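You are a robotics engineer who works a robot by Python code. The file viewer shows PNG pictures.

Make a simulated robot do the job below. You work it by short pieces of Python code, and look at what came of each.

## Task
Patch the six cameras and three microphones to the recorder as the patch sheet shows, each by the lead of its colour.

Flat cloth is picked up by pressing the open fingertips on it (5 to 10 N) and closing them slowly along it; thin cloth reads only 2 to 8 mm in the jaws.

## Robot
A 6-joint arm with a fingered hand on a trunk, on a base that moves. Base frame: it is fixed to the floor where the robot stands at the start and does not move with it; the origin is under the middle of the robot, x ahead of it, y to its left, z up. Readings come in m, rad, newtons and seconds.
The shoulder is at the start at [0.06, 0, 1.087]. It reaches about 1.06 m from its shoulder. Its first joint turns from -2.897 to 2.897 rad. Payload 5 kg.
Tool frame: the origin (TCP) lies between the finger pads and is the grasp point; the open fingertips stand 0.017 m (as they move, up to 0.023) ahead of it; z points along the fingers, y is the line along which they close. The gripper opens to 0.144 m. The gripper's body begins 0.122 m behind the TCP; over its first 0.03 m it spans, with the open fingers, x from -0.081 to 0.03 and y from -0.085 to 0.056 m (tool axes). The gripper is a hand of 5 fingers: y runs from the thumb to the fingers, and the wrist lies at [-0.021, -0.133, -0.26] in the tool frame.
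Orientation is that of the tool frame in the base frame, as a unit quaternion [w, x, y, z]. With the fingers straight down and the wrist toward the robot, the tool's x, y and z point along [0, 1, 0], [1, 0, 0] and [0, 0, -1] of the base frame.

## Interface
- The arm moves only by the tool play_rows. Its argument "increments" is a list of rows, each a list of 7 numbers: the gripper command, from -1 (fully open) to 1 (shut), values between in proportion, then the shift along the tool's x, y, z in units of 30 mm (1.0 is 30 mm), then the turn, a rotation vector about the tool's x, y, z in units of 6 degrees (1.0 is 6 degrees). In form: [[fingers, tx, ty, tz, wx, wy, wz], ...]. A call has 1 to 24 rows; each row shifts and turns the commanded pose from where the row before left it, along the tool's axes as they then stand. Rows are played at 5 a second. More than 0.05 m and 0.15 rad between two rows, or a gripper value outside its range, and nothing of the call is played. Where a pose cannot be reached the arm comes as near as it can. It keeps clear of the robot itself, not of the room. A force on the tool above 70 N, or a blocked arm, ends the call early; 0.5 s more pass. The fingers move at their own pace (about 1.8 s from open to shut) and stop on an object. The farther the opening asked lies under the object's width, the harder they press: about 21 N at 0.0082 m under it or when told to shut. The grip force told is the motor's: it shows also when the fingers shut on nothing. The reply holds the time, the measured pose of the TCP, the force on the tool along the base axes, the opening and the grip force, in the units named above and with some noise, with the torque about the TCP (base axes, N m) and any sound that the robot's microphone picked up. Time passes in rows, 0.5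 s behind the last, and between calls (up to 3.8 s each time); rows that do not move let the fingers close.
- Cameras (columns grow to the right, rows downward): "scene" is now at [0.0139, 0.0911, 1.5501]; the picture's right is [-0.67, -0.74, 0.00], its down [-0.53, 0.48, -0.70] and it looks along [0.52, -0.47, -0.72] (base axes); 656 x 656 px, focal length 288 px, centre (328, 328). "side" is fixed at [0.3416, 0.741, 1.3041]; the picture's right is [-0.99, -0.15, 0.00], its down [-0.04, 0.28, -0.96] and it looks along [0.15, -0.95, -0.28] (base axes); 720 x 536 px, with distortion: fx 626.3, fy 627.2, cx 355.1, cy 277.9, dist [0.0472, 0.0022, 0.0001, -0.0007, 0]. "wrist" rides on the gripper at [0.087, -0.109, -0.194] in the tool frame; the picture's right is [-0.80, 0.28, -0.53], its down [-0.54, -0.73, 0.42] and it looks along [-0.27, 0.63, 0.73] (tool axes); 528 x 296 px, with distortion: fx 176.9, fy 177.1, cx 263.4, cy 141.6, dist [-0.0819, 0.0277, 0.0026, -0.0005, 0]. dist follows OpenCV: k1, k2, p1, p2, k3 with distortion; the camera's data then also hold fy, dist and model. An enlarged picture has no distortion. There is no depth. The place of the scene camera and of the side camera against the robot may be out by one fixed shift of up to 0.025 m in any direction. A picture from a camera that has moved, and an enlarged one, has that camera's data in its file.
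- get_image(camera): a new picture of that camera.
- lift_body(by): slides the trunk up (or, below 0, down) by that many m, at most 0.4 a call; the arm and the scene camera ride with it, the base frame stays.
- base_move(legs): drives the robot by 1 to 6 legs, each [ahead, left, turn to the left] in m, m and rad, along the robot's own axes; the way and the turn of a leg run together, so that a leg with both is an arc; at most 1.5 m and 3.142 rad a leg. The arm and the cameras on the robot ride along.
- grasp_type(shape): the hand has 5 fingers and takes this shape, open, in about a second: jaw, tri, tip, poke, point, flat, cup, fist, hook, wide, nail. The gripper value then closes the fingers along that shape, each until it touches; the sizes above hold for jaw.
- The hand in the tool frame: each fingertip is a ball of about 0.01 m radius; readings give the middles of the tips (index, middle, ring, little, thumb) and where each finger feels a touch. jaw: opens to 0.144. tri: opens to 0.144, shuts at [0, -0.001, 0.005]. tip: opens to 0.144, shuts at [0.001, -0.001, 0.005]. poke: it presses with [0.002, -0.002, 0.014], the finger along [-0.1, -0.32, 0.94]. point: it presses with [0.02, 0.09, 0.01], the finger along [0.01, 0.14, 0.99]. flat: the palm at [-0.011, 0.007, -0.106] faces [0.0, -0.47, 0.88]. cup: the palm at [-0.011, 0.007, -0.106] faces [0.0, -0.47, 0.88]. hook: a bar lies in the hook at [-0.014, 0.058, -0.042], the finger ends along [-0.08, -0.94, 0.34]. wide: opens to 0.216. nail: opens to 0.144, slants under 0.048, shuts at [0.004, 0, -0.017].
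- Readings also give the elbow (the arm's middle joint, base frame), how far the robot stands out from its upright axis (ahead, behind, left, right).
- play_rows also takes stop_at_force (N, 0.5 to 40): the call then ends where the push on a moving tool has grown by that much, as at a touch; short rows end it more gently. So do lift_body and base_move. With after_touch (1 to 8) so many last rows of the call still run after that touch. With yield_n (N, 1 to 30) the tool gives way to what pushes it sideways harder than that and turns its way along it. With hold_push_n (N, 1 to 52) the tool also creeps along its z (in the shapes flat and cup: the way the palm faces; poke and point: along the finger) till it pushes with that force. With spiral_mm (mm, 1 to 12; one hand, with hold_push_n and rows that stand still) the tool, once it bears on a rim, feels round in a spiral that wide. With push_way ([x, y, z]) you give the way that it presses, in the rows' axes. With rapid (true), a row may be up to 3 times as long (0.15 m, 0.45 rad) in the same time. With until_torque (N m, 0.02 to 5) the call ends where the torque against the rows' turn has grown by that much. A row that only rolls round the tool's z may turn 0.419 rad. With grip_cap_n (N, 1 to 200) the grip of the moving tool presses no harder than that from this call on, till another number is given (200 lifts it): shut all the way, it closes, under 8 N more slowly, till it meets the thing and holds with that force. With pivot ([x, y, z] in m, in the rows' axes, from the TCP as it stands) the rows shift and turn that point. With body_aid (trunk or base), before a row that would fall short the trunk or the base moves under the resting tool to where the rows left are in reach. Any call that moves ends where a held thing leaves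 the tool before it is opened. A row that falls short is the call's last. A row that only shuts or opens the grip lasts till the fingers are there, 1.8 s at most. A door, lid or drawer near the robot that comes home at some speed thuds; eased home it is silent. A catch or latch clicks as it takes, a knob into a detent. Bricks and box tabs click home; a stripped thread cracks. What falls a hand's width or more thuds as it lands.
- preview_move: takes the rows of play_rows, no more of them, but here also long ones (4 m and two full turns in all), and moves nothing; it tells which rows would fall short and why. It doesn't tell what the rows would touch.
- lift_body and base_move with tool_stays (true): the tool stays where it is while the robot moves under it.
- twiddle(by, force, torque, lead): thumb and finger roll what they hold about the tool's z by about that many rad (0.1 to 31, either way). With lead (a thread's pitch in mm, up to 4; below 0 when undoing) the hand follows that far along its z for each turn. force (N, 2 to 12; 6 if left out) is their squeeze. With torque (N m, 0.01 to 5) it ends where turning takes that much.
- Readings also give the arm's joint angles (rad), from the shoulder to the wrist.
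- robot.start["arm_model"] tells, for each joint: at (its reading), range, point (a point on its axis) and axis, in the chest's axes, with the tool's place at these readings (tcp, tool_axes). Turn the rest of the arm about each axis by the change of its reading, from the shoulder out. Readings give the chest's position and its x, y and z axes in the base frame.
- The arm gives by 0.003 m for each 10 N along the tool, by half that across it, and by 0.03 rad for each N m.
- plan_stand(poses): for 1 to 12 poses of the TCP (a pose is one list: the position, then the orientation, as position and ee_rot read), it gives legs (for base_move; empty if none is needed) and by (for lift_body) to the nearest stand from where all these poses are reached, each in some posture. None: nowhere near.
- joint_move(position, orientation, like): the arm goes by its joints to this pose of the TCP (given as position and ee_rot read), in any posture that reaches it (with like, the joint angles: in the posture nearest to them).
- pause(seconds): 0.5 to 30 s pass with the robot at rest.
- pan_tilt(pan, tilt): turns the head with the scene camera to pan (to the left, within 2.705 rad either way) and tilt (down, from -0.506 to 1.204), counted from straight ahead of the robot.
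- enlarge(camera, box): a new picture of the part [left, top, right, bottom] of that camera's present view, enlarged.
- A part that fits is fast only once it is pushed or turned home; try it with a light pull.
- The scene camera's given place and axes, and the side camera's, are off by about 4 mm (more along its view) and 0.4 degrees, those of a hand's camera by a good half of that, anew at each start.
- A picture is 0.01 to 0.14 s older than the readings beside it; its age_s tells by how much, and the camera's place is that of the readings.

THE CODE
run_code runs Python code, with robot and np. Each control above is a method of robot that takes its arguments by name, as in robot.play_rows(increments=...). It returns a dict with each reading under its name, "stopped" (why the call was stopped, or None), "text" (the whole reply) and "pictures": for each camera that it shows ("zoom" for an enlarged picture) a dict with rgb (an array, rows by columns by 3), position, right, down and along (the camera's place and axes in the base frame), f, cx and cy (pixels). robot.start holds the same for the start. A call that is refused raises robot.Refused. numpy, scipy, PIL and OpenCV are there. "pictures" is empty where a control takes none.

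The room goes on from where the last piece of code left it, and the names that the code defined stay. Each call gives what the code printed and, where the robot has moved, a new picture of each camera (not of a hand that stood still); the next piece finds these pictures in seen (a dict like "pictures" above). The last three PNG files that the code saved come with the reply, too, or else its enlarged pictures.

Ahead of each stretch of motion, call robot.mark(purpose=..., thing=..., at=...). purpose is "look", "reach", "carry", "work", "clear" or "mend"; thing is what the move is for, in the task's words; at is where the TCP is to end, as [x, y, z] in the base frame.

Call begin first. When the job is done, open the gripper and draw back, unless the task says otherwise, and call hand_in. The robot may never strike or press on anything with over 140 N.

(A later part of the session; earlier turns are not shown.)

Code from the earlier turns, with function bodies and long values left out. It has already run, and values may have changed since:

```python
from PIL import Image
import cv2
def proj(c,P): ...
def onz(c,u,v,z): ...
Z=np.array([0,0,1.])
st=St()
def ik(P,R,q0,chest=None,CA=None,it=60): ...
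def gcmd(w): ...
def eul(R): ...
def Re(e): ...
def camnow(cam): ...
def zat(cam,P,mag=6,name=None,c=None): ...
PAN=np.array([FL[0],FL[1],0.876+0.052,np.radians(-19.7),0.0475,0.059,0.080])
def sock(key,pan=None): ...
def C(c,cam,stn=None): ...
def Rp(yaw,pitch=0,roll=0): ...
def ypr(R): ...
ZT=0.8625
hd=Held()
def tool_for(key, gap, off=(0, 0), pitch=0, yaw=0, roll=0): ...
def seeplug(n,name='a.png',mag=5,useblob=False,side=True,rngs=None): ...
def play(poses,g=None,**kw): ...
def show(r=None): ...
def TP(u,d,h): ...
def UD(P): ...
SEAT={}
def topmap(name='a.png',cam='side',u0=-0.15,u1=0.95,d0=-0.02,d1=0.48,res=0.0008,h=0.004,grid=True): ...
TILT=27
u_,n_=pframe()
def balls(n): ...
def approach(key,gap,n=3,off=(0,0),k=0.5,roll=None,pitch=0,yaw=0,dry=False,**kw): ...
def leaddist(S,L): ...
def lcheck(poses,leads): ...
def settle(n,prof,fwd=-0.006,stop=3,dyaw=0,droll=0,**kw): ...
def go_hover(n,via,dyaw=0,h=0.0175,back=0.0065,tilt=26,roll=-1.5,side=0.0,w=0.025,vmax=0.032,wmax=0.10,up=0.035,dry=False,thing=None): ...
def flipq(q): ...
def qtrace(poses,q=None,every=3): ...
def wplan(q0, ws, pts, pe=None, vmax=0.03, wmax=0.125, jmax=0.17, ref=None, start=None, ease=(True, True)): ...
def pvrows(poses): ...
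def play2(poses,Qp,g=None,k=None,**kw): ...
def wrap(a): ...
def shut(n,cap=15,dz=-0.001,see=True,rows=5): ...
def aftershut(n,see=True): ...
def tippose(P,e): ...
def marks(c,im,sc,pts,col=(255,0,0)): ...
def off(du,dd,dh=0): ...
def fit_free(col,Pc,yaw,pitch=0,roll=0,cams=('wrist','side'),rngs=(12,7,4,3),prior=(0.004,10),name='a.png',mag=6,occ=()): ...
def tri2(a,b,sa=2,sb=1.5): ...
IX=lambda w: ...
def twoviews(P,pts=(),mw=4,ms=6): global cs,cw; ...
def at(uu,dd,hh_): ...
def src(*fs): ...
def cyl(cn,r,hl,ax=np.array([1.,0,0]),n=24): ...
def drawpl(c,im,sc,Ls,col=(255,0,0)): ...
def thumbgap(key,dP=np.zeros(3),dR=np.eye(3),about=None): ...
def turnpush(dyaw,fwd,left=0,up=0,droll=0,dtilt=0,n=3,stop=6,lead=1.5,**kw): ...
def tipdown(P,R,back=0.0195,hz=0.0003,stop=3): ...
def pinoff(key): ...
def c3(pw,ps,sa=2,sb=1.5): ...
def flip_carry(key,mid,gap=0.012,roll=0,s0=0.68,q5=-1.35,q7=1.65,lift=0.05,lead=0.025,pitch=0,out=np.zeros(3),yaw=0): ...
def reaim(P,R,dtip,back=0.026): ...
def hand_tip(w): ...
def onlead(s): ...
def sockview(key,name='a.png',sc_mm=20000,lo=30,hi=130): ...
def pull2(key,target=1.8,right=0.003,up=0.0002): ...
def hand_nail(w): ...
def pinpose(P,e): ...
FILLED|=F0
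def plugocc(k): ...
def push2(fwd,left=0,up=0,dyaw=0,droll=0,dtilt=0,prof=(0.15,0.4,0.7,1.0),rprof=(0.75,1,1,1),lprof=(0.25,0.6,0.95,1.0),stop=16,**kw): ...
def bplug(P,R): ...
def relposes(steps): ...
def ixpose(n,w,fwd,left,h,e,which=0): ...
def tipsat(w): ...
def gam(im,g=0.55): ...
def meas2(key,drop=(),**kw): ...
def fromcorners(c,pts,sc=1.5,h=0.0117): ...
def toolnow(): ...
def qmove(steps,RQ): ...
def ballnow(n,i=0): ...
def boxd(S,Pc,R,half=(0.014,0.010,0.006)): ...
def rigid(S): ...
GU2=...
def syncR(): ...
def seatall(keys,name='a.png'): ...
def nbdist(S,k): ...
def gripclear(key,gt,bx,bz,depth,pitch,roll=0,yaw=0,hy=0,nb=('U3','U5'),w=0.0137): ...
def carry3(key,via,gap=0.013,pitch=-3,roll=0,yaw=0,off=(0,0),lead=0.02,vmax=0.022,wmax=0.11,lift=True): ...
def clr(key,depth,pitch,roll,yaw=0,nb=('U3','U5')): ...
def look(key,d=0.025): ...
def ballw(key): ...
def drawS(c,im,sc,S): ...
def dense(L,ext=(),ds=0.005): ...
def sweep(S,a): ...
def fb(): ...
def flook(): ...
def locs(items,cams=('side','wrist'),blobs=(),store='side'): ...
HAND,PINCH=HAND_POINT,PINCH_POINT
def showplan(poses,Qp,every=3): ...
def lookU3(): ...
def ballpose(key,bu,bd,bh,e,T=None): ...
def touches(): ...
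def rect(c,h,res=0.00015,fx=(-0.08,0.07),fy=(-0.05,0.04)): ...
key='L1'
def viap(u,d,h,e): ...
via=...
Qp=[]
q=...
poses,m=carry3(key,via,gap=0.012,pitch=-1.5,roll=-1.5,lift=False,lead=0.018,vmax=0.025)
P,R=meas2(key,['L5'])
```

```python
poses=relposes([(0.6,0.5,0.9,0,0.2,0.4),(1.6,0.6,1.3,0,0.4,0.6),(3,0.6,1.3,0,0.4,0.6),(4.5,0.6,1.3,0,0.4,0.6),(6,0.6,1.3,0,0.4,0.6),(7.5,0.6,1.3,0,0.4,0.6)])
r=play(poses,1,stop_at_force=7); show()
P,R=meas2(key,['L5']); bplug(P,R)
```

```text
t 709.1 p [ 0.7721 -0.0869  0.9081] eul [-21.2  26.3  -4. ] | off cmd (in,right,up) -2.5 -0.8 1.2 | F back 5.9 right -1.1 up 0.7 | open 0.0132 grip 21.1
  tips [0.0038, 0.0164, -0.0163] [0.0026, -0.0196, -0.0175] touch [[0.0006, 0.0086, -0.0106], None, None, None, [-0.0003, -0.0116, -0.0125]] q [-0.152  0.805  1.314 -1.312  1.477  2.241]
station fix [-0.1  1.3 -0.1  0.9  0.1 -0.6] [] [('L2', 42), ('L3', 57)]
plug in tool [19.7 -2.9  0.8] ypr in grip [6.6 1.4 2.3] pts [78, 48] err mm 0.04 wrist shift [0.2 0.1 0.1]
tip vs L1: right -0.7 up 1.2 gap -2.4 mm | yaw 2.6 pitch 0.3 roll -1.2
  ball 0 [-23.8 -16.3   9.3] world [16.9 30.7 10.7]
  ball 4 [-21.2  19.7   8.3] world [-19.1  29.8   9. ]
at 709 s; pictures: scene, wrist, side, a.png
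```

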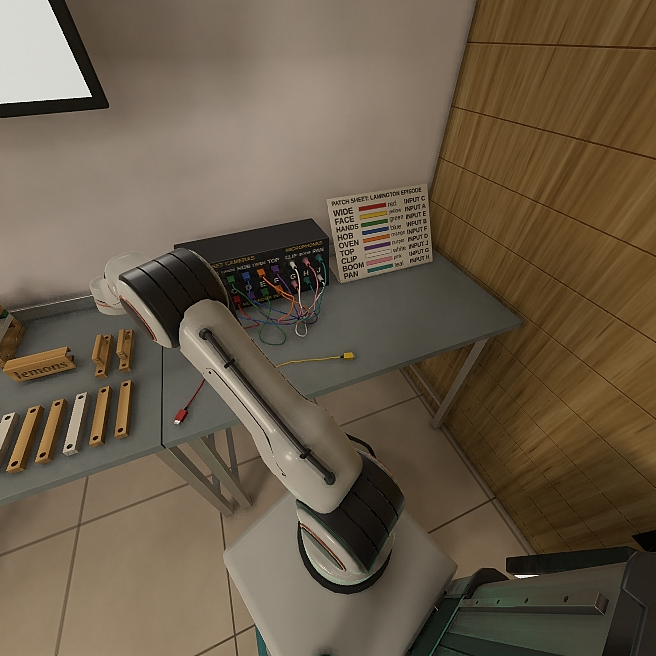

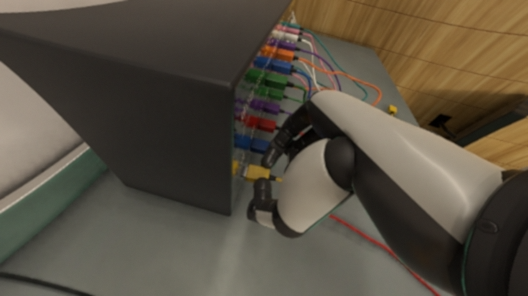

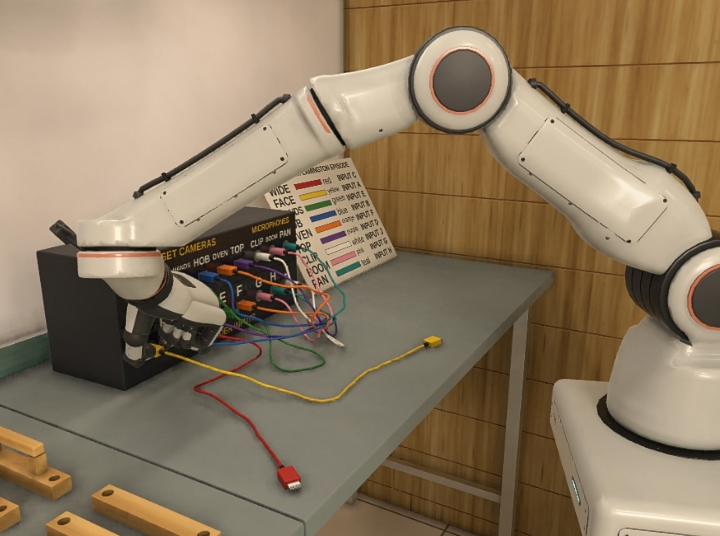

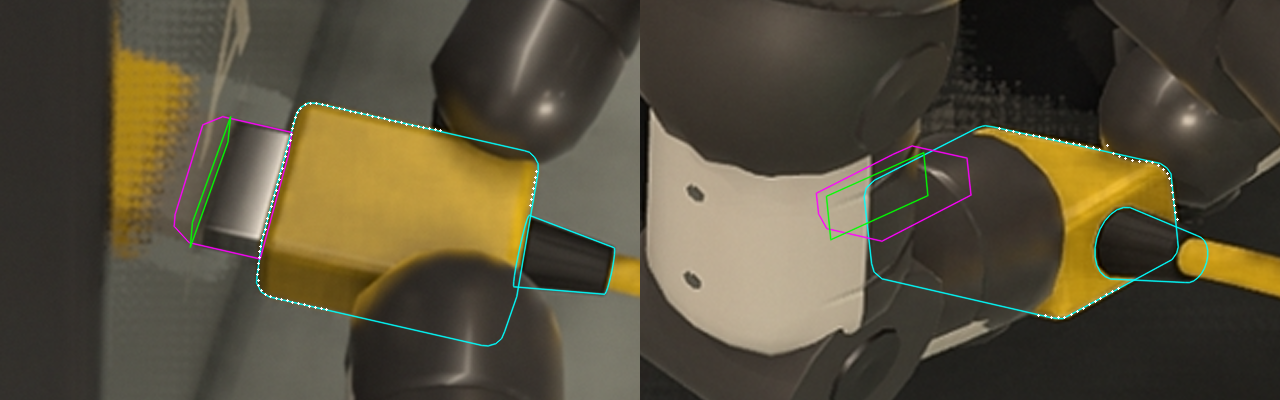

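```python
poses=relposes([(0.3,-0.6,-0.5,-0.5),(1.2,-1.0,-0.8,-1.0),(2.6,-1.1,-0.9,-1.2),(4.0,-1.1,-0.9,-1.2),(5.4,-1.1,-0.9,-1.2)])
r=play(poses,1,stop_at_force=7); show()
P,R=meas2(key,['L5']); bplug(P,R)
```

```text
STOPPED: stopped in row 5: the force on the tool changed by as much as was asked; the commanded pose now lies on the ro
t 710.9 p [ 0.7737 -0.0866  0.9063] eul [-22.2  26.4  -4. ] | off cmd (in,right,up) -2.3 0.1 0.8 | F back 5.4 right -0.8 up -0.1 | open 0.0135 grip 20.9
  tips [0.0038, 0.0164, -0.0163] [0.0026, -0.0196, -0.0175] touch [[0.001, 0.0086, -0.012], None, None, None, [-0.0008, -0.0108, -0.0121]] q [-0.155  0.819  1.292 -1.314  1.499  2.238]
station fix [-0.3  1.   0.6 -0.4  0.7 -0.7] [] [('L2', 44), ('L3', 58)]
plug in tool [20.6 -2.7 -0.3] ypr in grip [5.  1.9 3.4] pts [77, 51] err mm 0.05 wrist shift [0.3 0.1 0.1]
tip vs L1: right -0.6 up 1.0 gap -4.2 mm | yaw 0.1 pitch 1.0 roll -0.1
  ball 0 [-23.6 -16.6   8.4] world [16.  29.5  8.9]
  ball 4 [-22.   19.4   6.7] world [-20.   28.    7.2]
at 711 s; pictures: scene, wrist, side, a.png
```

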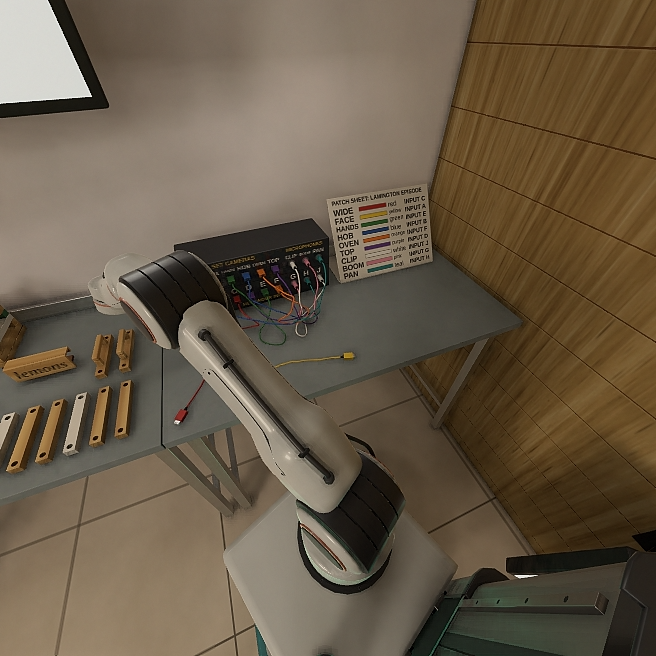

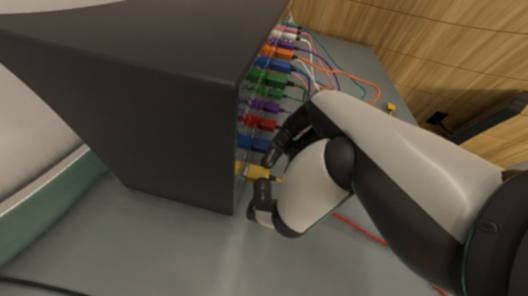

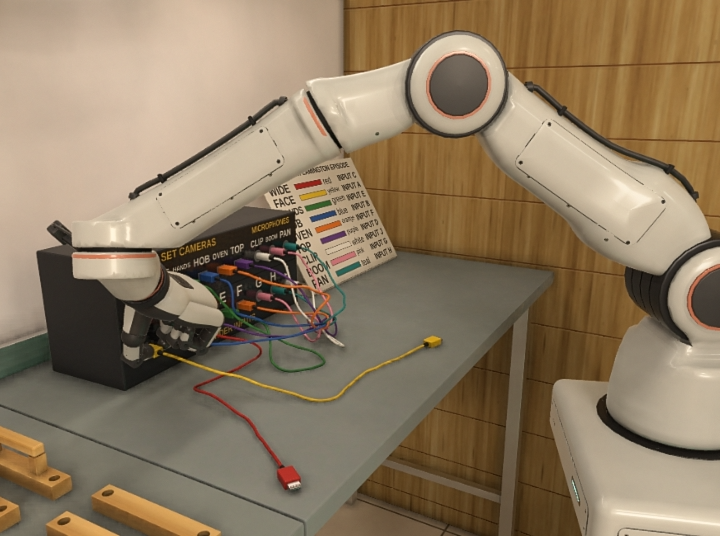

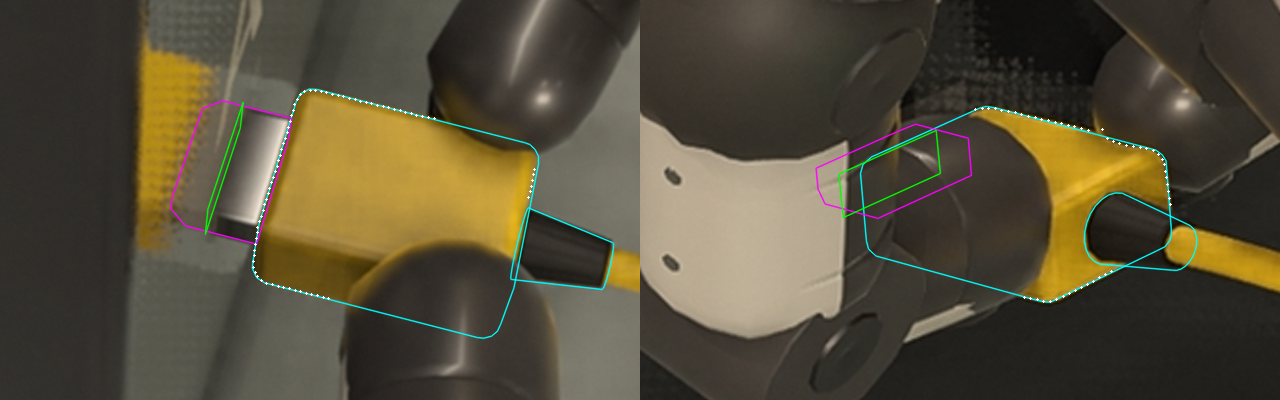

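```python
poses=relposes([(1.8*(i+1),0,min(0.15*(i+1),0.5),0,-min(0.15*(i+1),0.6)) for i in range(6)])
r=play(poses,1,stop_at_force=13); show()
P,R=meas2(key,['L5']); bplug(P,R)
```

```text
HEARD snap
t 712.4 p [ 0.7802 -0.0879  0.9077] eul [-22.4  25.8  -3.9] | off cmd (in,right,up) -6.3 -0.8 1.7 | F back 15.2 right 1.3 up 4.3 | open 0.0139 grip 21.3
  tips [0.0034, 0.0166, -0.0151] [0.0026, -0.0196, -0.0175] touch [[0.0013, 0.0098, -0.0116], None, None, None, [-0.0013, -0.009, -0.0121]] q [-0.148  0.843  1.246 -1.309  1.517  2.201]
station fix [ 0.1 -0.1  0.2  0.  -0.3  0. ] [] [('L2', 28), ('L3', 60)]
plug in tool [18.4 -1.4  0.1] ypr in grip [ 4.  -0.3  3. ] pts [33, 52] err mm 0.05 wrist shift [ 0.2  0.1 -0.1]
tip vs L1: right 0.0 up 0.5 gap -8.9 mm | yaw -1.3 pitch -1.7 roll -0.4
  ball 0 [-21.5 -16.1   7.5] world [15.4 22.7  9. ]
  ball 4 [-20.8  20.1   7.4] world [-20.8  21.2   8.6]
at 712 s; pictures: scene, wrist, side, a.png
```

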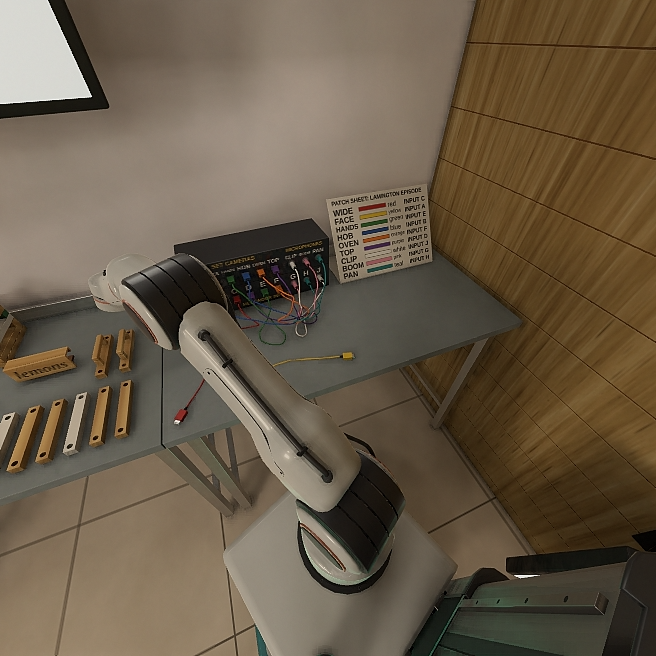

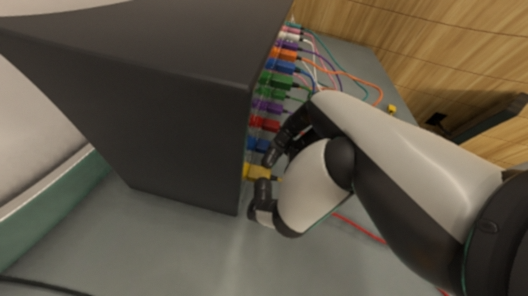

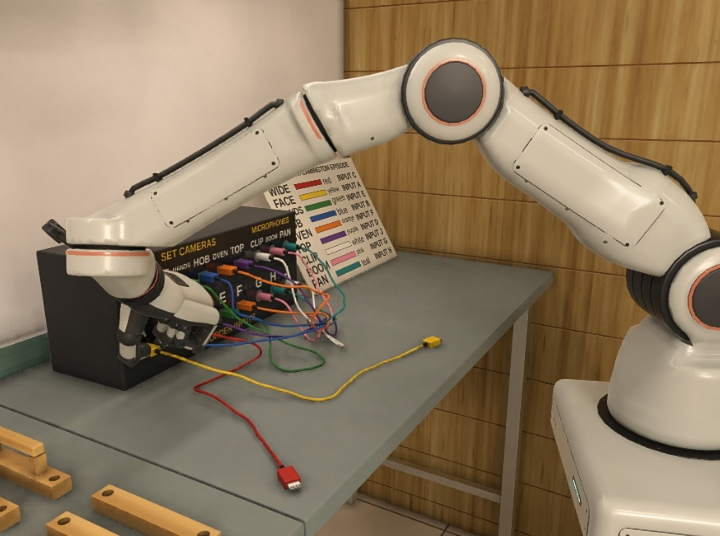

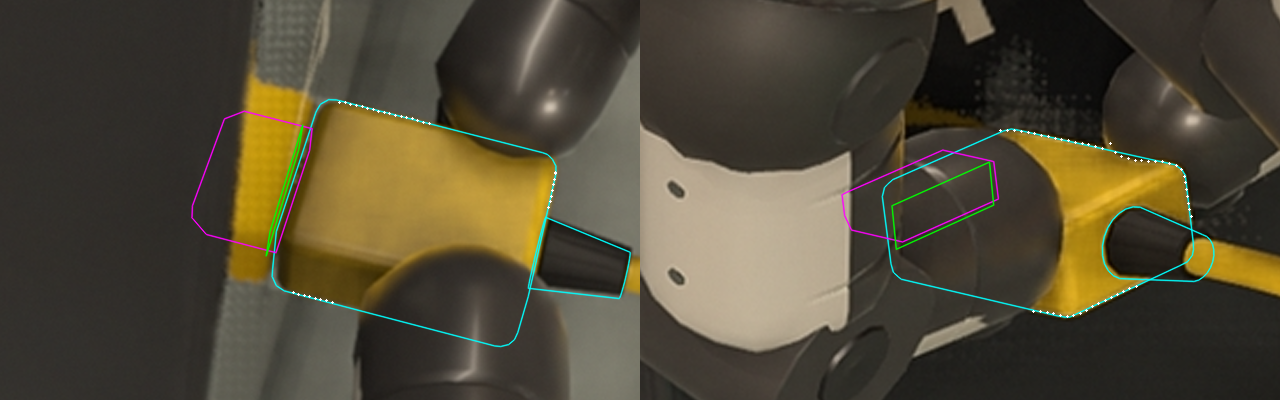

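```python
z=zat('wrist',sock(key)-n_*0.01+u_*0.04,3.5); Image.fromarray(gam(cv2.resize(z['rgb'],None,fx=2,fy=2,interpolation=cv2.INTER_CUBIC),0.65)).save('c.png')
topmap('b.png',u0=-0.15,u1=0.65,d0=0,d1=0.45,res=0.0008)
c0=C(camnow('side'),'side'); X=onz(c0,433,342,ZT+0.006); print(UD(X))
locs([('yellow2',(UD(X)[0],UD(X)[1],-125))],cams=('side','scene'),blobs=('yellow2',))
```

```text
[0.3905 0.3427 0.006 ]
yellow2 side [0.3893 0.34   0.006 ] -127.4 85 0.21
yellow2 scene [0.3888 0.3402 0.006 ] -128.5 57 0.09
at 712 s; pictures: c.png, b.png, a.png
```

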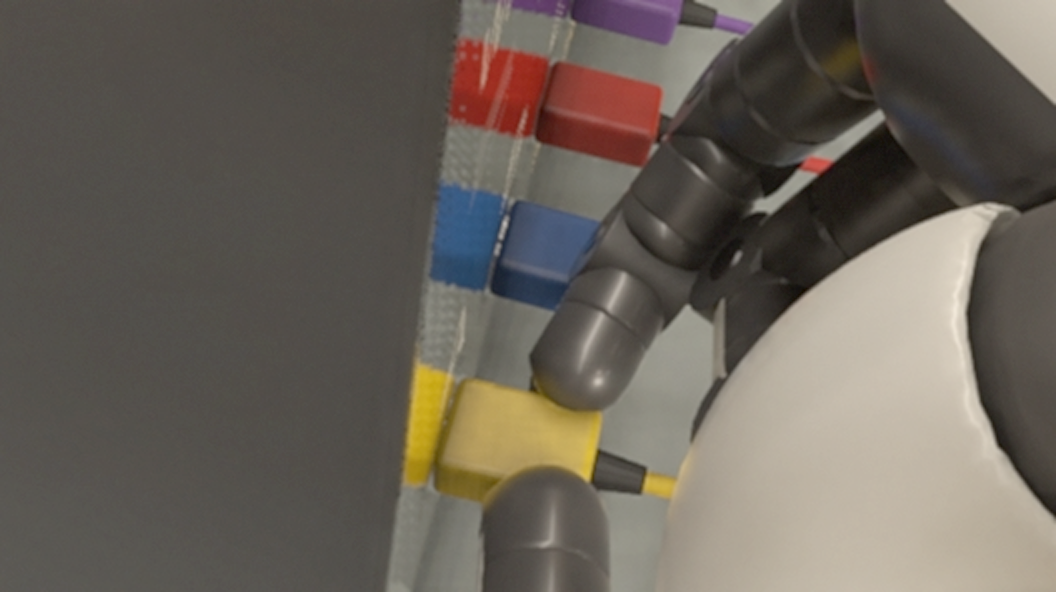

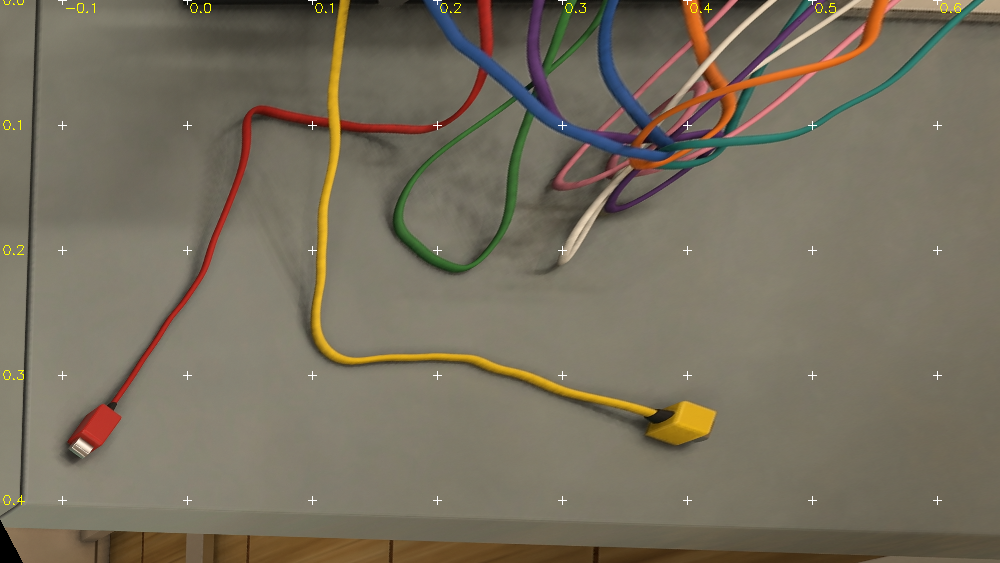

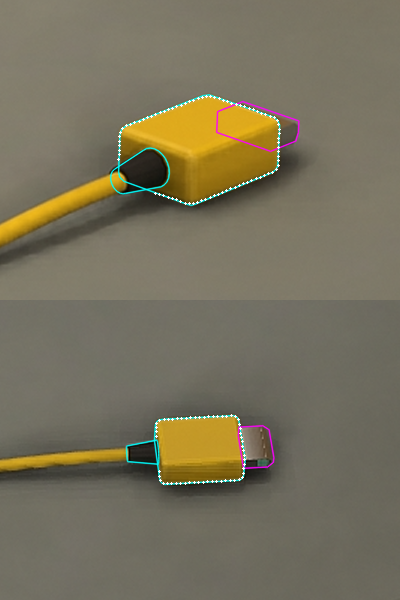

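```python
FILLED.add('L1'); SEAT['L1']=('yellow',sock('L1')-n_*0.001,Rp(np.degrees(PAN[3])-1,0,0))
steps=[(-3,-0.2,1.0),(-6,-0.4,2.0),(-6.2,-0.5,2.8),(-6.6,-0.6,5.5),(-9,-0.8,10),(-16,-1,16),(-27,-1,21),(-33,-1,23)]
poses=relposes(steps)
robot.mark(purpose='clear',thing='yellow plug in input A',at=list(poses[-1][0]))
r=play(poses,[1,1]+[gcmd(0.022)]*6); show(); print(ballw('L1').round(1))
seatall(['L1','L2','L3'],name='a.png')
z=zat('wrist',sock(key)-n_*0.01+u_*0.04,3.5); Image.fromarray(gam(cv2.resize(z['rgb'],None,fx=2,fy=2,interpolation=cv2.INTER_CUBIC),0.65)).save('c.png')
```

```text
t 715.2 p [ 0.7559 -0.079   0.9282] eul [-22.   25.6  -3.8] | off cmd (in,right,up) 0.8 -0.3 -0.8 | F back -1.0 right -0.5 up 1.1 | open 0.0219 grip 0.2
  tips [0.004, 0.0223, -0.0154] [0.0035, -0.0214, -0.0172] touch None q [-0.169  0.74   1.365 -1.307  1.513  2.224]
[[ 20.7  48.4  30.4]
 [-23.   46.1  29.2]]
L1 yellow gap to panel 0.4 mm, right 0.0 up 0.0, yaw 0.8 pitch -2.3 roll 0.0 [36]
L2 blue gap to panel 1.2 mm, right 0.0 up 0.2, yaw -0.0 pitch 1.7 roll -0.8 [69]
L3 red gap to panel 0.0 mm, right 0.0 up 0.0, yaw 0.0 pitch 0.0 roll 0.0 [0]
at 715 s; pictures: scene, wrist, side, a.png, c.png
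```

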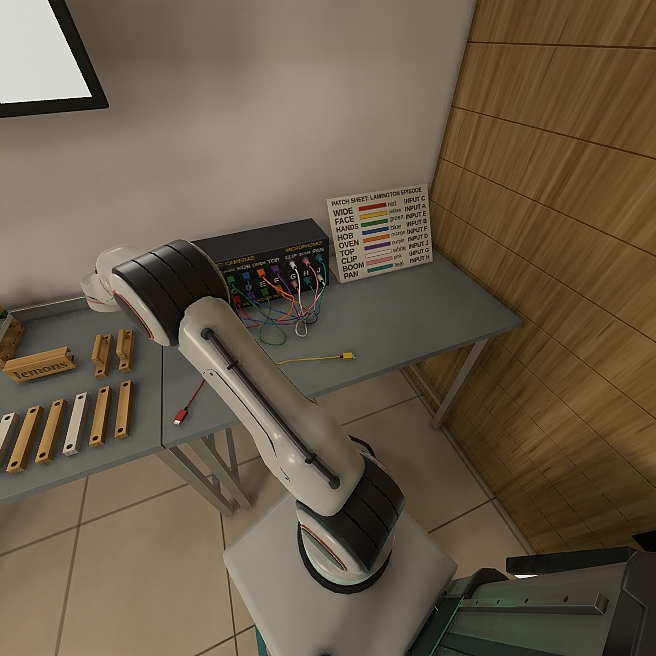

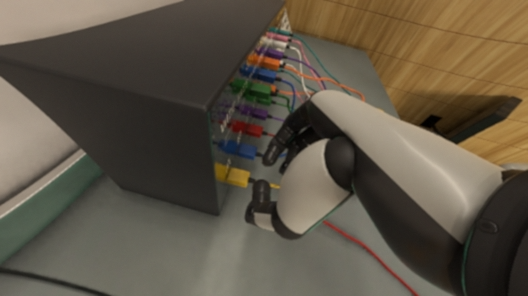

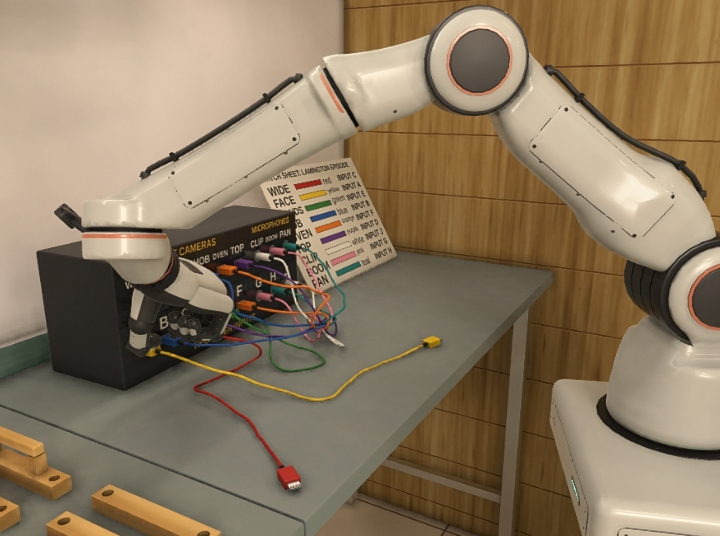

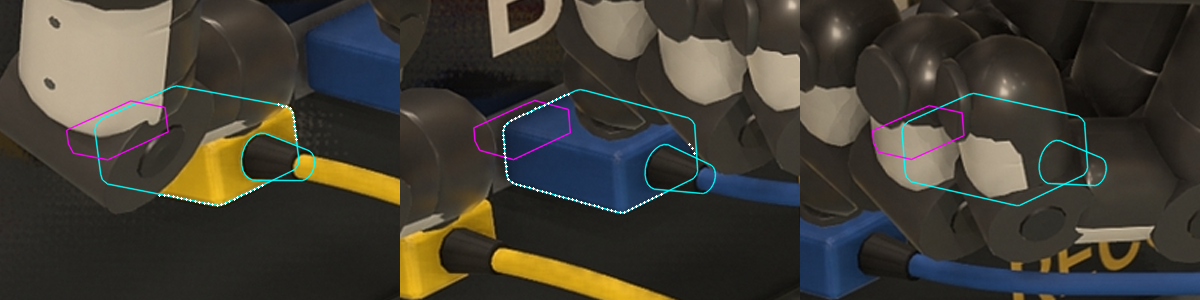

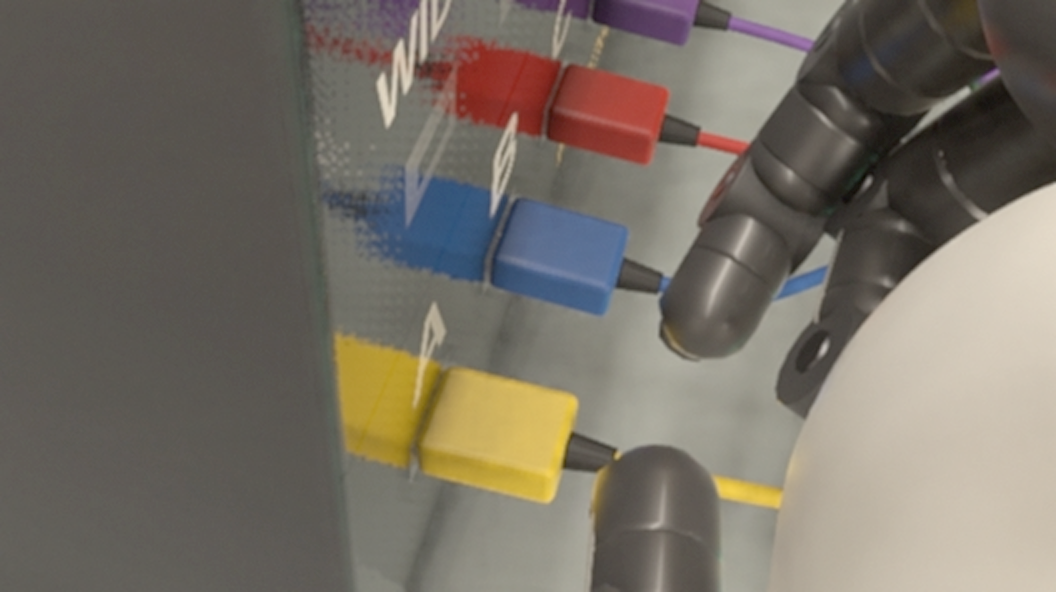

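```python
SEAT['L3']=('red',sock('L3')-n_*0.0006+Z*0.0003,Rp(np.degrees(PAN[3])-0.7,0,1.4))
def rectplug(cam,k,h=0.006,res=0.00008,fx=(-0.022,0.034),fy=(-0.016,0.016),g=0.7):
    O=sock(k); z=zat(cam,O-n_*0.005,6); c=C(z,cam); xs=np.arange(*fx,res); ys=np.arange(fy[1],fy[0],-res); XX,YY=np.meshgrid(xs,ys)
    W=O-XX[...,None]*n_+YY[...,None]*u_+Z*h; uv=proj(c,W).astype(np.float32); im=gam(cv2.remap(c['rgb'],uv[...,0],uv[...,1],cv2.INTER_CUBIC),g)
    for x in np.arange(-0.02,0.033,0.002): X=int((x-fx[0])/res); cv2.line(im,(X,0),(X,14 if abs(round(x*1000))%10==0 else 6),(255,255,0),1)
    return im
Image.fromarray(np.concatenate([rectplug('wrist',k) for k in ('L3','L2','L1')],0)).save('a.png')
```

```text
at 715 s; pictures: a.png
```

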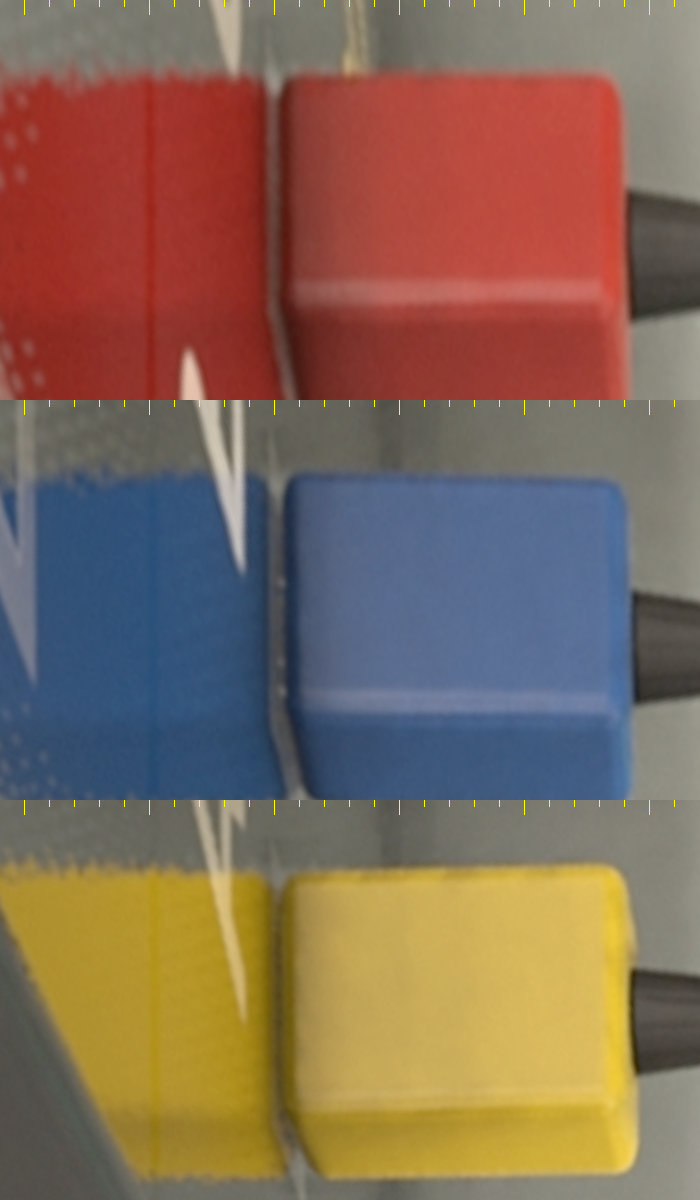

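```python
e0=eul(st.cR)
via=[viap(0.05,0.085,0.115,[-26,26,-3.5]),viap(0.14,0.20,0.15,[-58,27,-3]),viap(0.27,0.295,0.125,[-100,28,-3]),viap(0.352,0.328,0.08,[-125,28,-3])]
kw=dict(dyaw=-3,h=.020,back=.012,tilt=28,roll=-3,side=0.0,w=0.024)
poses=go_hover('yellow2',via,dry=True,**kw)
GL=[sock('U3')-n_*0.038,sock('U3')-n_*0.055-Z*0.005]+list(GU2[1:]); lcheck(poses[:14],[GL]); print(pvrows(poses[:24]))
q=st.q.copy(); Qp=[]
for P,R in poses: q,_=ik(P,R,q); Qp.append(q)
showplan(poses,np.array(Qp),3)
if np.array(Qp)[:,3].max()<2.5:
    go_hover('yellow2',via,thing='yellow lead, second plug',**kw); seeplug('yellow2'); seatall(['L1','L2','L3'],name='b.png')
```

```text
rows 26, box 46 mm (row 0, ball 0), plugs 33 mm (row 0, ball 0), table 9, joint step 0.07, ik err 0.0001, q [ 0.53  0.71  0.    1.62 -0.89  1.96  2.95]
leads [[27], [40], [58], [77], [91], [99], [105], [108], [113], [120], [125], [127], [126], [124]]
every row is in reach
0 [0.041 0.058 0.094] [-23.  26.  -4.] [-0.17  0.71  1.4  -1.31  1.53  2.23] box 46 plugs 33 table 83 sheet 999
3 [0.071 0.125 0.132] [-34.  26.  -3.] [-0.19  0.56  1.54 -1.3   1.69  2.3 ] box 103 plugs 91 table 121 sheet 999
6 [0.118 0.178 0.148] [-50.  27.  -3.] [-0.14  0.5   1.6  -1.28  1.88  2.37] box 143 plugs 119 table 137 sheet 999
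9 [0.165 0.224 0.149] [-67.  27.  -3.] [-0.07  0.47  1.65 -1.24  2.01  2.46] box 176 plugs 136 table 138 sheet 999
12 [0.216 0.263 0.14 ] [-83.  28.  -3.] [ 0.05  0.46  1.68 -1.18  2.08  2.57] box 183 plugs 165 table 129 sheet 999
15 [0.268 0.294 0.126] [-99.  28.  -3.] [ 0.19  0.48  1.7  -1.11  2.11  2.67] box 160 plugs 179 table 115 sheet 999
18 [0.319 0.316 0.102] [-116.   28.   -3.] [ 0.35  0.54  1.67 -1.03  2.12  2.77] box 133 plugs 151 table 92 sheet 999
21 [0.378 0.336 0.053] [-130.   28.   -3.] [ 0.53  0.65  1.62 -0.93  2.05  2.89] box 109 plugs 111 table 43 sheet 999
24 [0.378 0.336 0.022] [-130.   28.   -3.] [ 0.53  0.7   1.62 -0.89  1.97  2.94] box 104 plugs 90 table 11 sheet 999
25 [0.378 0.336 0.02 ] [-130.   28.   -3.] [ 0.53  0.71  1.62 -0.89  1.96  2.95] box 104 plugs 89 table 9 sheet 999
rows 26, box 46 mm (row 0, ball 0), plugs 33 mm (row 0, ball 0), table 9, joint step 0.07, ik err 0.0001, q [ 0.53  0.71  0.    1.62 -0.89  1.96  2.95]
t 721.2 p [ 0.3653 -0.3073  0.8637] eul [-130.6   28.    -3. ] | off cmd (in,right,up) 0.8 0.3 0.4 | F back -0.2 right 0.2 up -0.9 | open 0.0229 grip 0.1
  tips [0.0032, 0.0232, -0.0154] [0.003, -0.0234, -0.0166] touch None q [ 0.534  0.709  1.616 -0.894  1.974  2.943]
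yellow2 moved [0.9 0.1 0. ] yaw -128.5 pts 80 err 0.14
   index ball from plug middle (fwd,left,over table) [-11.9 -23.8  20.2]
   thumb ball from plug middle (fwd,left,over table) [-9.8 22.8 19. ]
L1 yellow gap to panel 1.1 mm, right 0.0 up 0.3, yaw -0.7 pitch -2.7 roll -1.3 [104]
L2 blue gap to panel 1.2 mm, right 0.0 up 0.2, yaw -0.2 pitch 1.6 roll -0.7 [101]
L3 red gap to panel 0.7 mm, right 0.0 up 0.3, yaw -0.8 pitch -0.1 roll 1.4 [97]
at 721 s; pictures: scene, wrist, side, a.png, b.png
```

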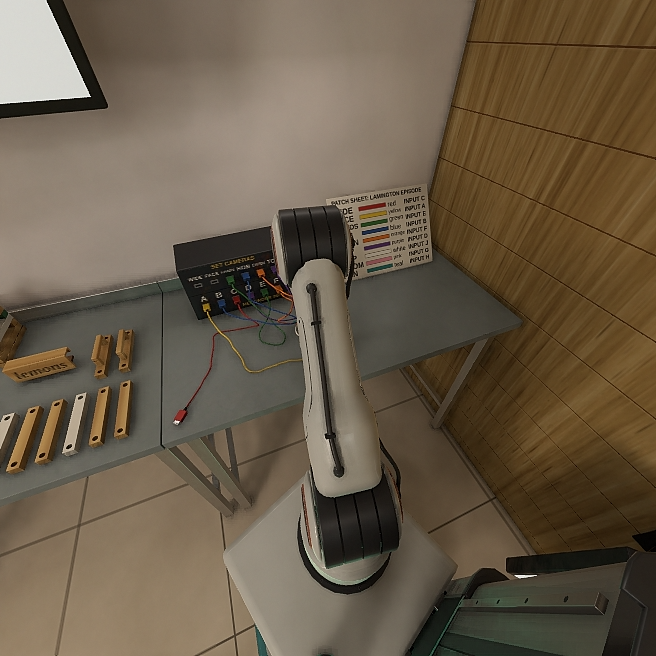

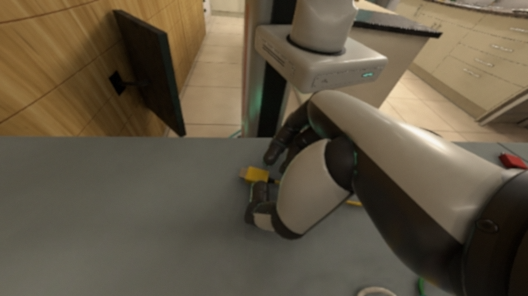

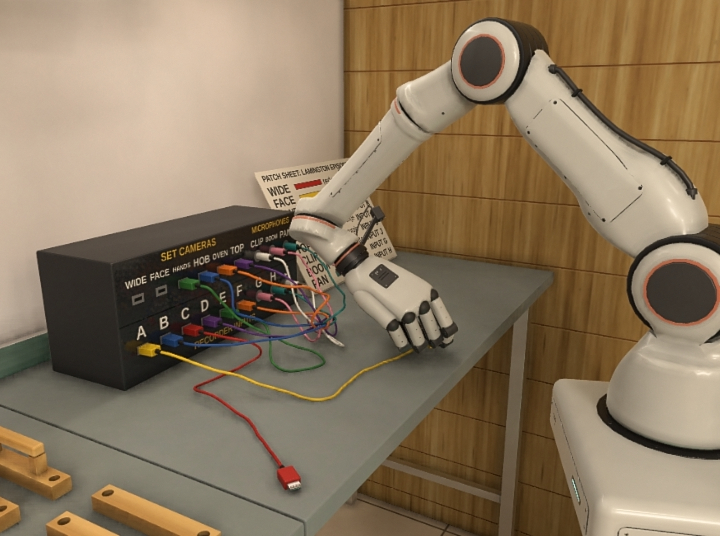

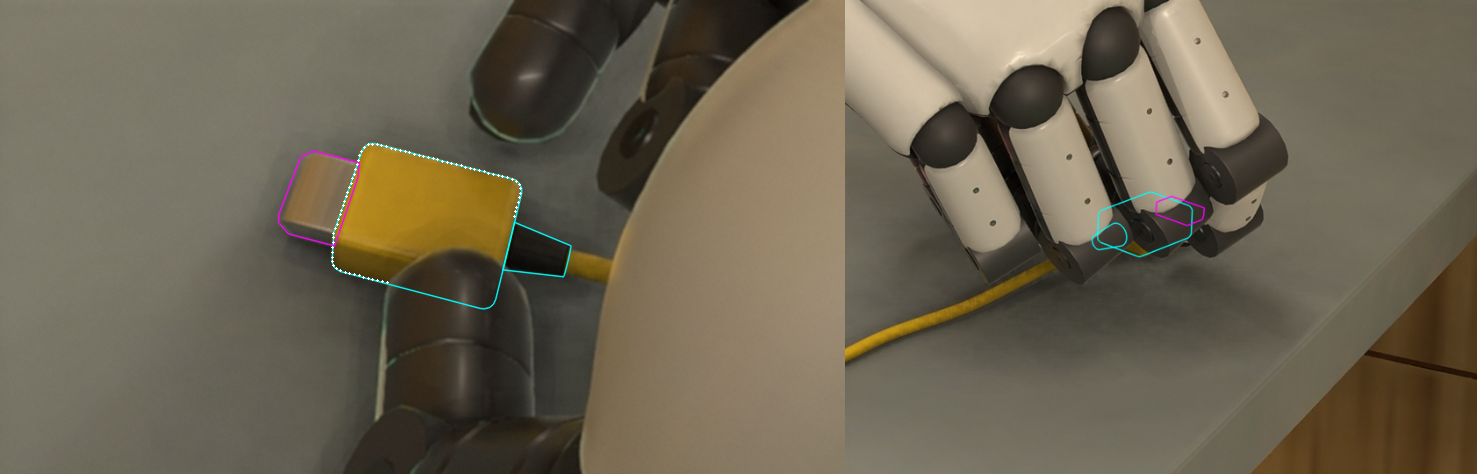

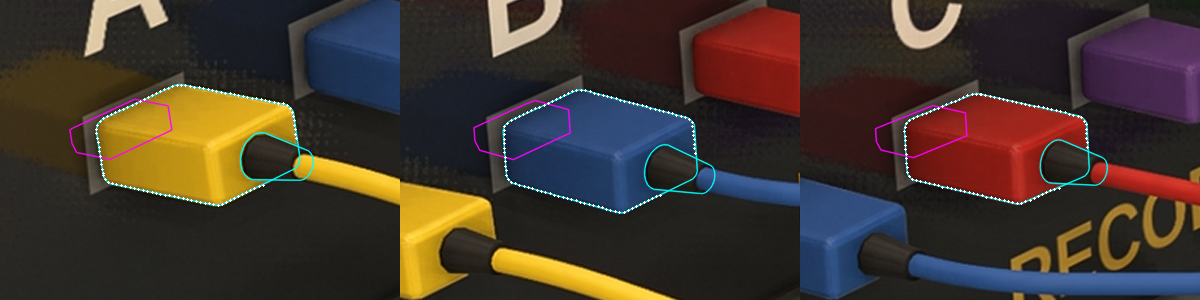

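```python
key='U2'
settle('yellow2',[(None,.0165),(None,.0142),(None,.0128),(None,.0120)],fwd=-.0115)
b=np.array(balls('yellow2'))*1000
if abs(b[:,1].mean())<2.5 and b[:,2].max()<16.5:
    shut('yellow2',cap=15,dz=-0.001,rows=6); print(np.round(np.array(balls('yellow2'))*1000,1))
    print(hd.col,hd.p,ypr(Re([0,TILT,0])@hd.R))
    for pitch,roll in ((0,0),(-1,-1.5),(-2,-2)): print(pitch,roll,[clr('U2',dp,pitch,roll,nb=('U3',)) for dp in (0.005,0.010)])
```

```text
t 722.3 p [ 0.3637 -0.3062  0.8573] eul [-130.6   28.    -3. ] | off cmd (in,right,up) -1.8 0.2 1.0 | F back 0.5 right -0.0 up 1.1 | open 0.0229 grip 0.0
  tips [0.0032, 0.0232, -0.0154] [0.003, -0.0234, -0.0166] touch [None, None, None, None, [-0.0044, -0.0266, -0.0074]] q [ 0.532  0.719  1.616 -0.883  1.958  2.957]
balls [[-11.7, -25.7, 13.8], [-9.7, 20.8, 12.6]]
t 724.0 p [ 0.3638 -0.3064  0.8566] eul [-130.6   28.    -3. ] | off cmd (in,right,up) -1.6 0.4 1.3 | F back -0.2 right 0.0 up 0.3 | open 0.0145 grip 6.2
  tips [0.0046, 0.017, -0.0156] [0.0025, -0.0189, -0.0179] touch [[0.0026, 0.01, -0.0159], None, None, None, [0.0035, -0.0102, -0.0153]] q [ 0.532  0.721  1.616 -0.883  1.957  2.957]
yellow2 moved [ 0.7 -1.4  0. ] yaw -128.2 pts 69 err 0.21
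   index ball from plug middle (fwd,left,over table) [-10.8 -17.4  13.6]
   thumb ball from plug middle (fwd,left,over table) [-11.4  18.7  13. ]
touch 0 [ 285.9  346.9 -122.4]
touch 4 [ 294.8  328.8 -123.4]
plug in tool [22.3 -2.3  1.4]
[[-10.8 -17.4  13.6]
 [-11.4  18.7  13. ]]
yellow [ 0.0223 -0.0023  0.0014] [ 3.7962 -0.8138  2.7007]
0 0 [([5.1], [-21.4, 28.0, -3.0]), ([2.2], [-21.4, 28.0, -3.0])]
-1 -1.5 [([5.9], [-20.6, 27.0, -4.7]), ([3.6], [-20.6, 27.0, -4.7])]
-2 -2 [([6.4], [-20.3, 26.0, -5.3]), ([4.5], [-20.3, 26.0, -5.3])]
at 724 s; pictures: scene, wrist, side, a.png
```

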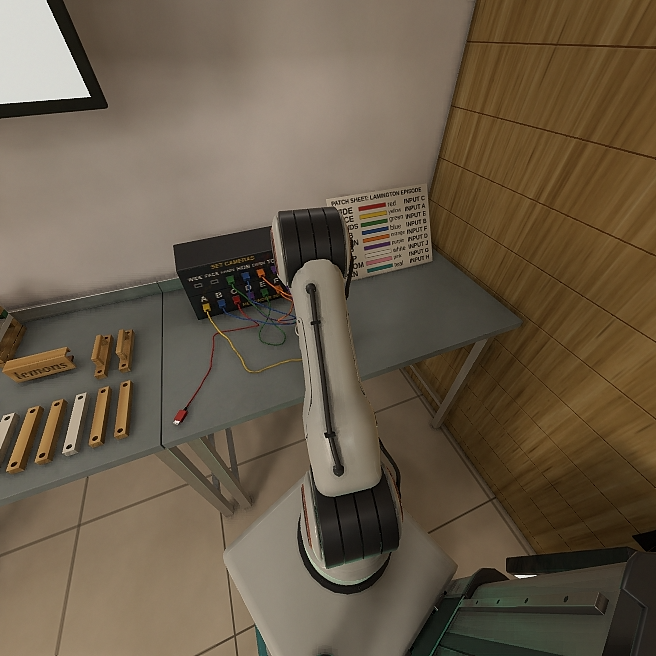

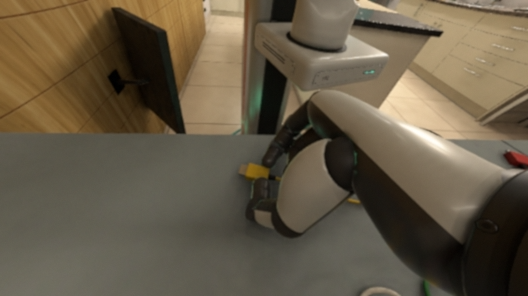

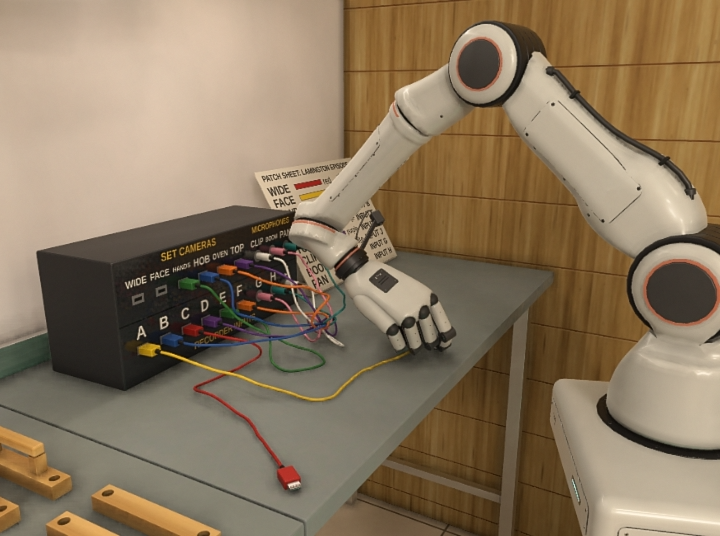

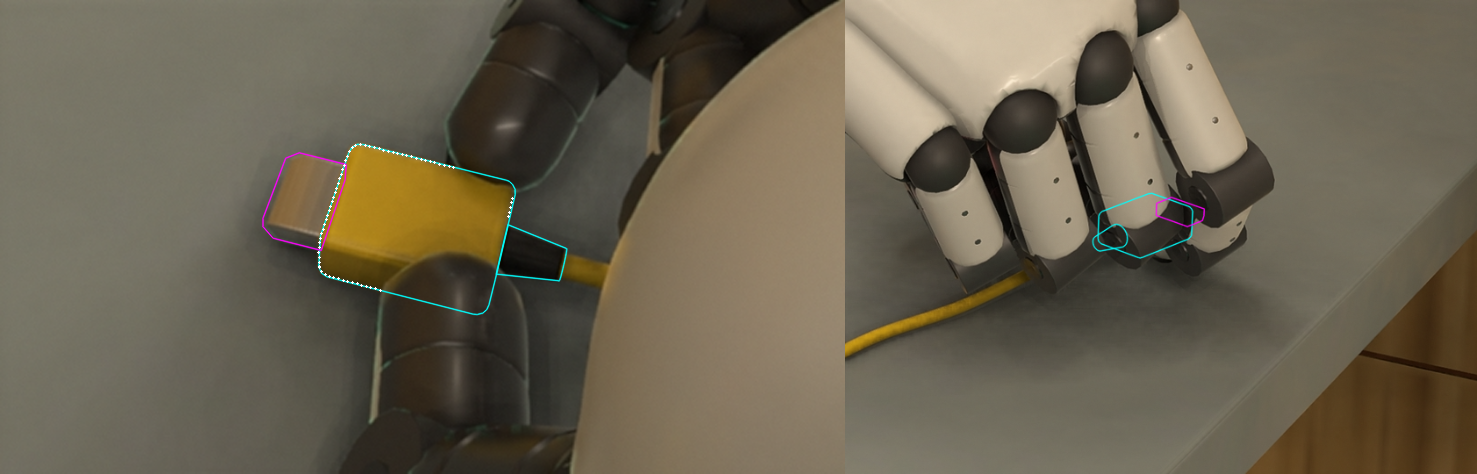

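```python
via=[viap(0.345,0.322,0.075,[-122,28,-3]),viap(0.25,0.28,0.135,[-88,27,-3]),viap(0.145,0.20,0.165,[-50,27,-3.5]),viap(0.092,0.115,0.16,[-26,27,-4])]
poses,m=carry3(key,via,gap=0.012,pitch=-1.5,roll=-1.5,lift=True,lead=0.018,vmax=0.025)
lcheck(poses[-8:],[GL]); print(pvrows(poses[:24]))
robot.mark(purpose='carry',thing='yellow lead, second plug to FACE',at=list(poses[-1][0]))
if m[2]<0.001 and m[1]>0.005:
    r=play([(st.cp,st.cR)]+poses,1); show()
    P,R=meas2(key,['L5']); bplug(P,R); look(key,0.04)
```

```text
rows 26, box 36 mm (row 25, ball 0), plugs 13 mm (row 25, ball 12), table 6, joint step 0.07, ik err 0.0001, q [-0.11  0.61  0.    1.44 -1.33  1.49  2.16]
end [0.09  0.043 0.127] [-20.6  26.5  -4.7]
leads [[107], [96], [81], [61], [41], [21], [14], [11]]
every row is in reach
t 730.4 p [ 0.7417 -0.125   0.9854] eul [-20.7  26.6  -4.6] | off cmd (in,right,up) 0.6 -1.8 -1.1 | F back -0.3 right -0.6 up -0.2 | open 0.0136 grip 6.9
  tips [0.0044, 0.0176, -0.0148] [0.0025, -0.0189, -0.0179] touch [[0.003, 0.0091, -0.0155], None, None, None, [0.0032, -0.0105, -0.0164]] q [-0.105  0.606  1.447 -1.332  1.491  2.155]
station fix [ 0.7  0.3 -0.5  1.  -1.  -0.7] [] [('L1', 65), ('L2', 49), ('L3', 10), ('L4', 33), ('U3', 36), ('U4', 57)]
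plug in tool [21.1 -2.4 -1.4] ypr in grip [4.6 1.6 2.9] pts [74, 40] err mm 0.03 wrist shift [0.4 0.2 0. ]
tip vs U2: right -2.3 up 1.4 gap 13.7 mm | yaw 0.9 pitch 0.9 roll -1.2
  ball 0 [-22.4 -17.9   5.9] world [16.  45.9  7.1]
  ball 4 [-22.5  18.7   5.9] world [-20.7  46.6   6.4]
at 730 s; pictures: scene, wrist, side, a.png, b.png, c.png
```

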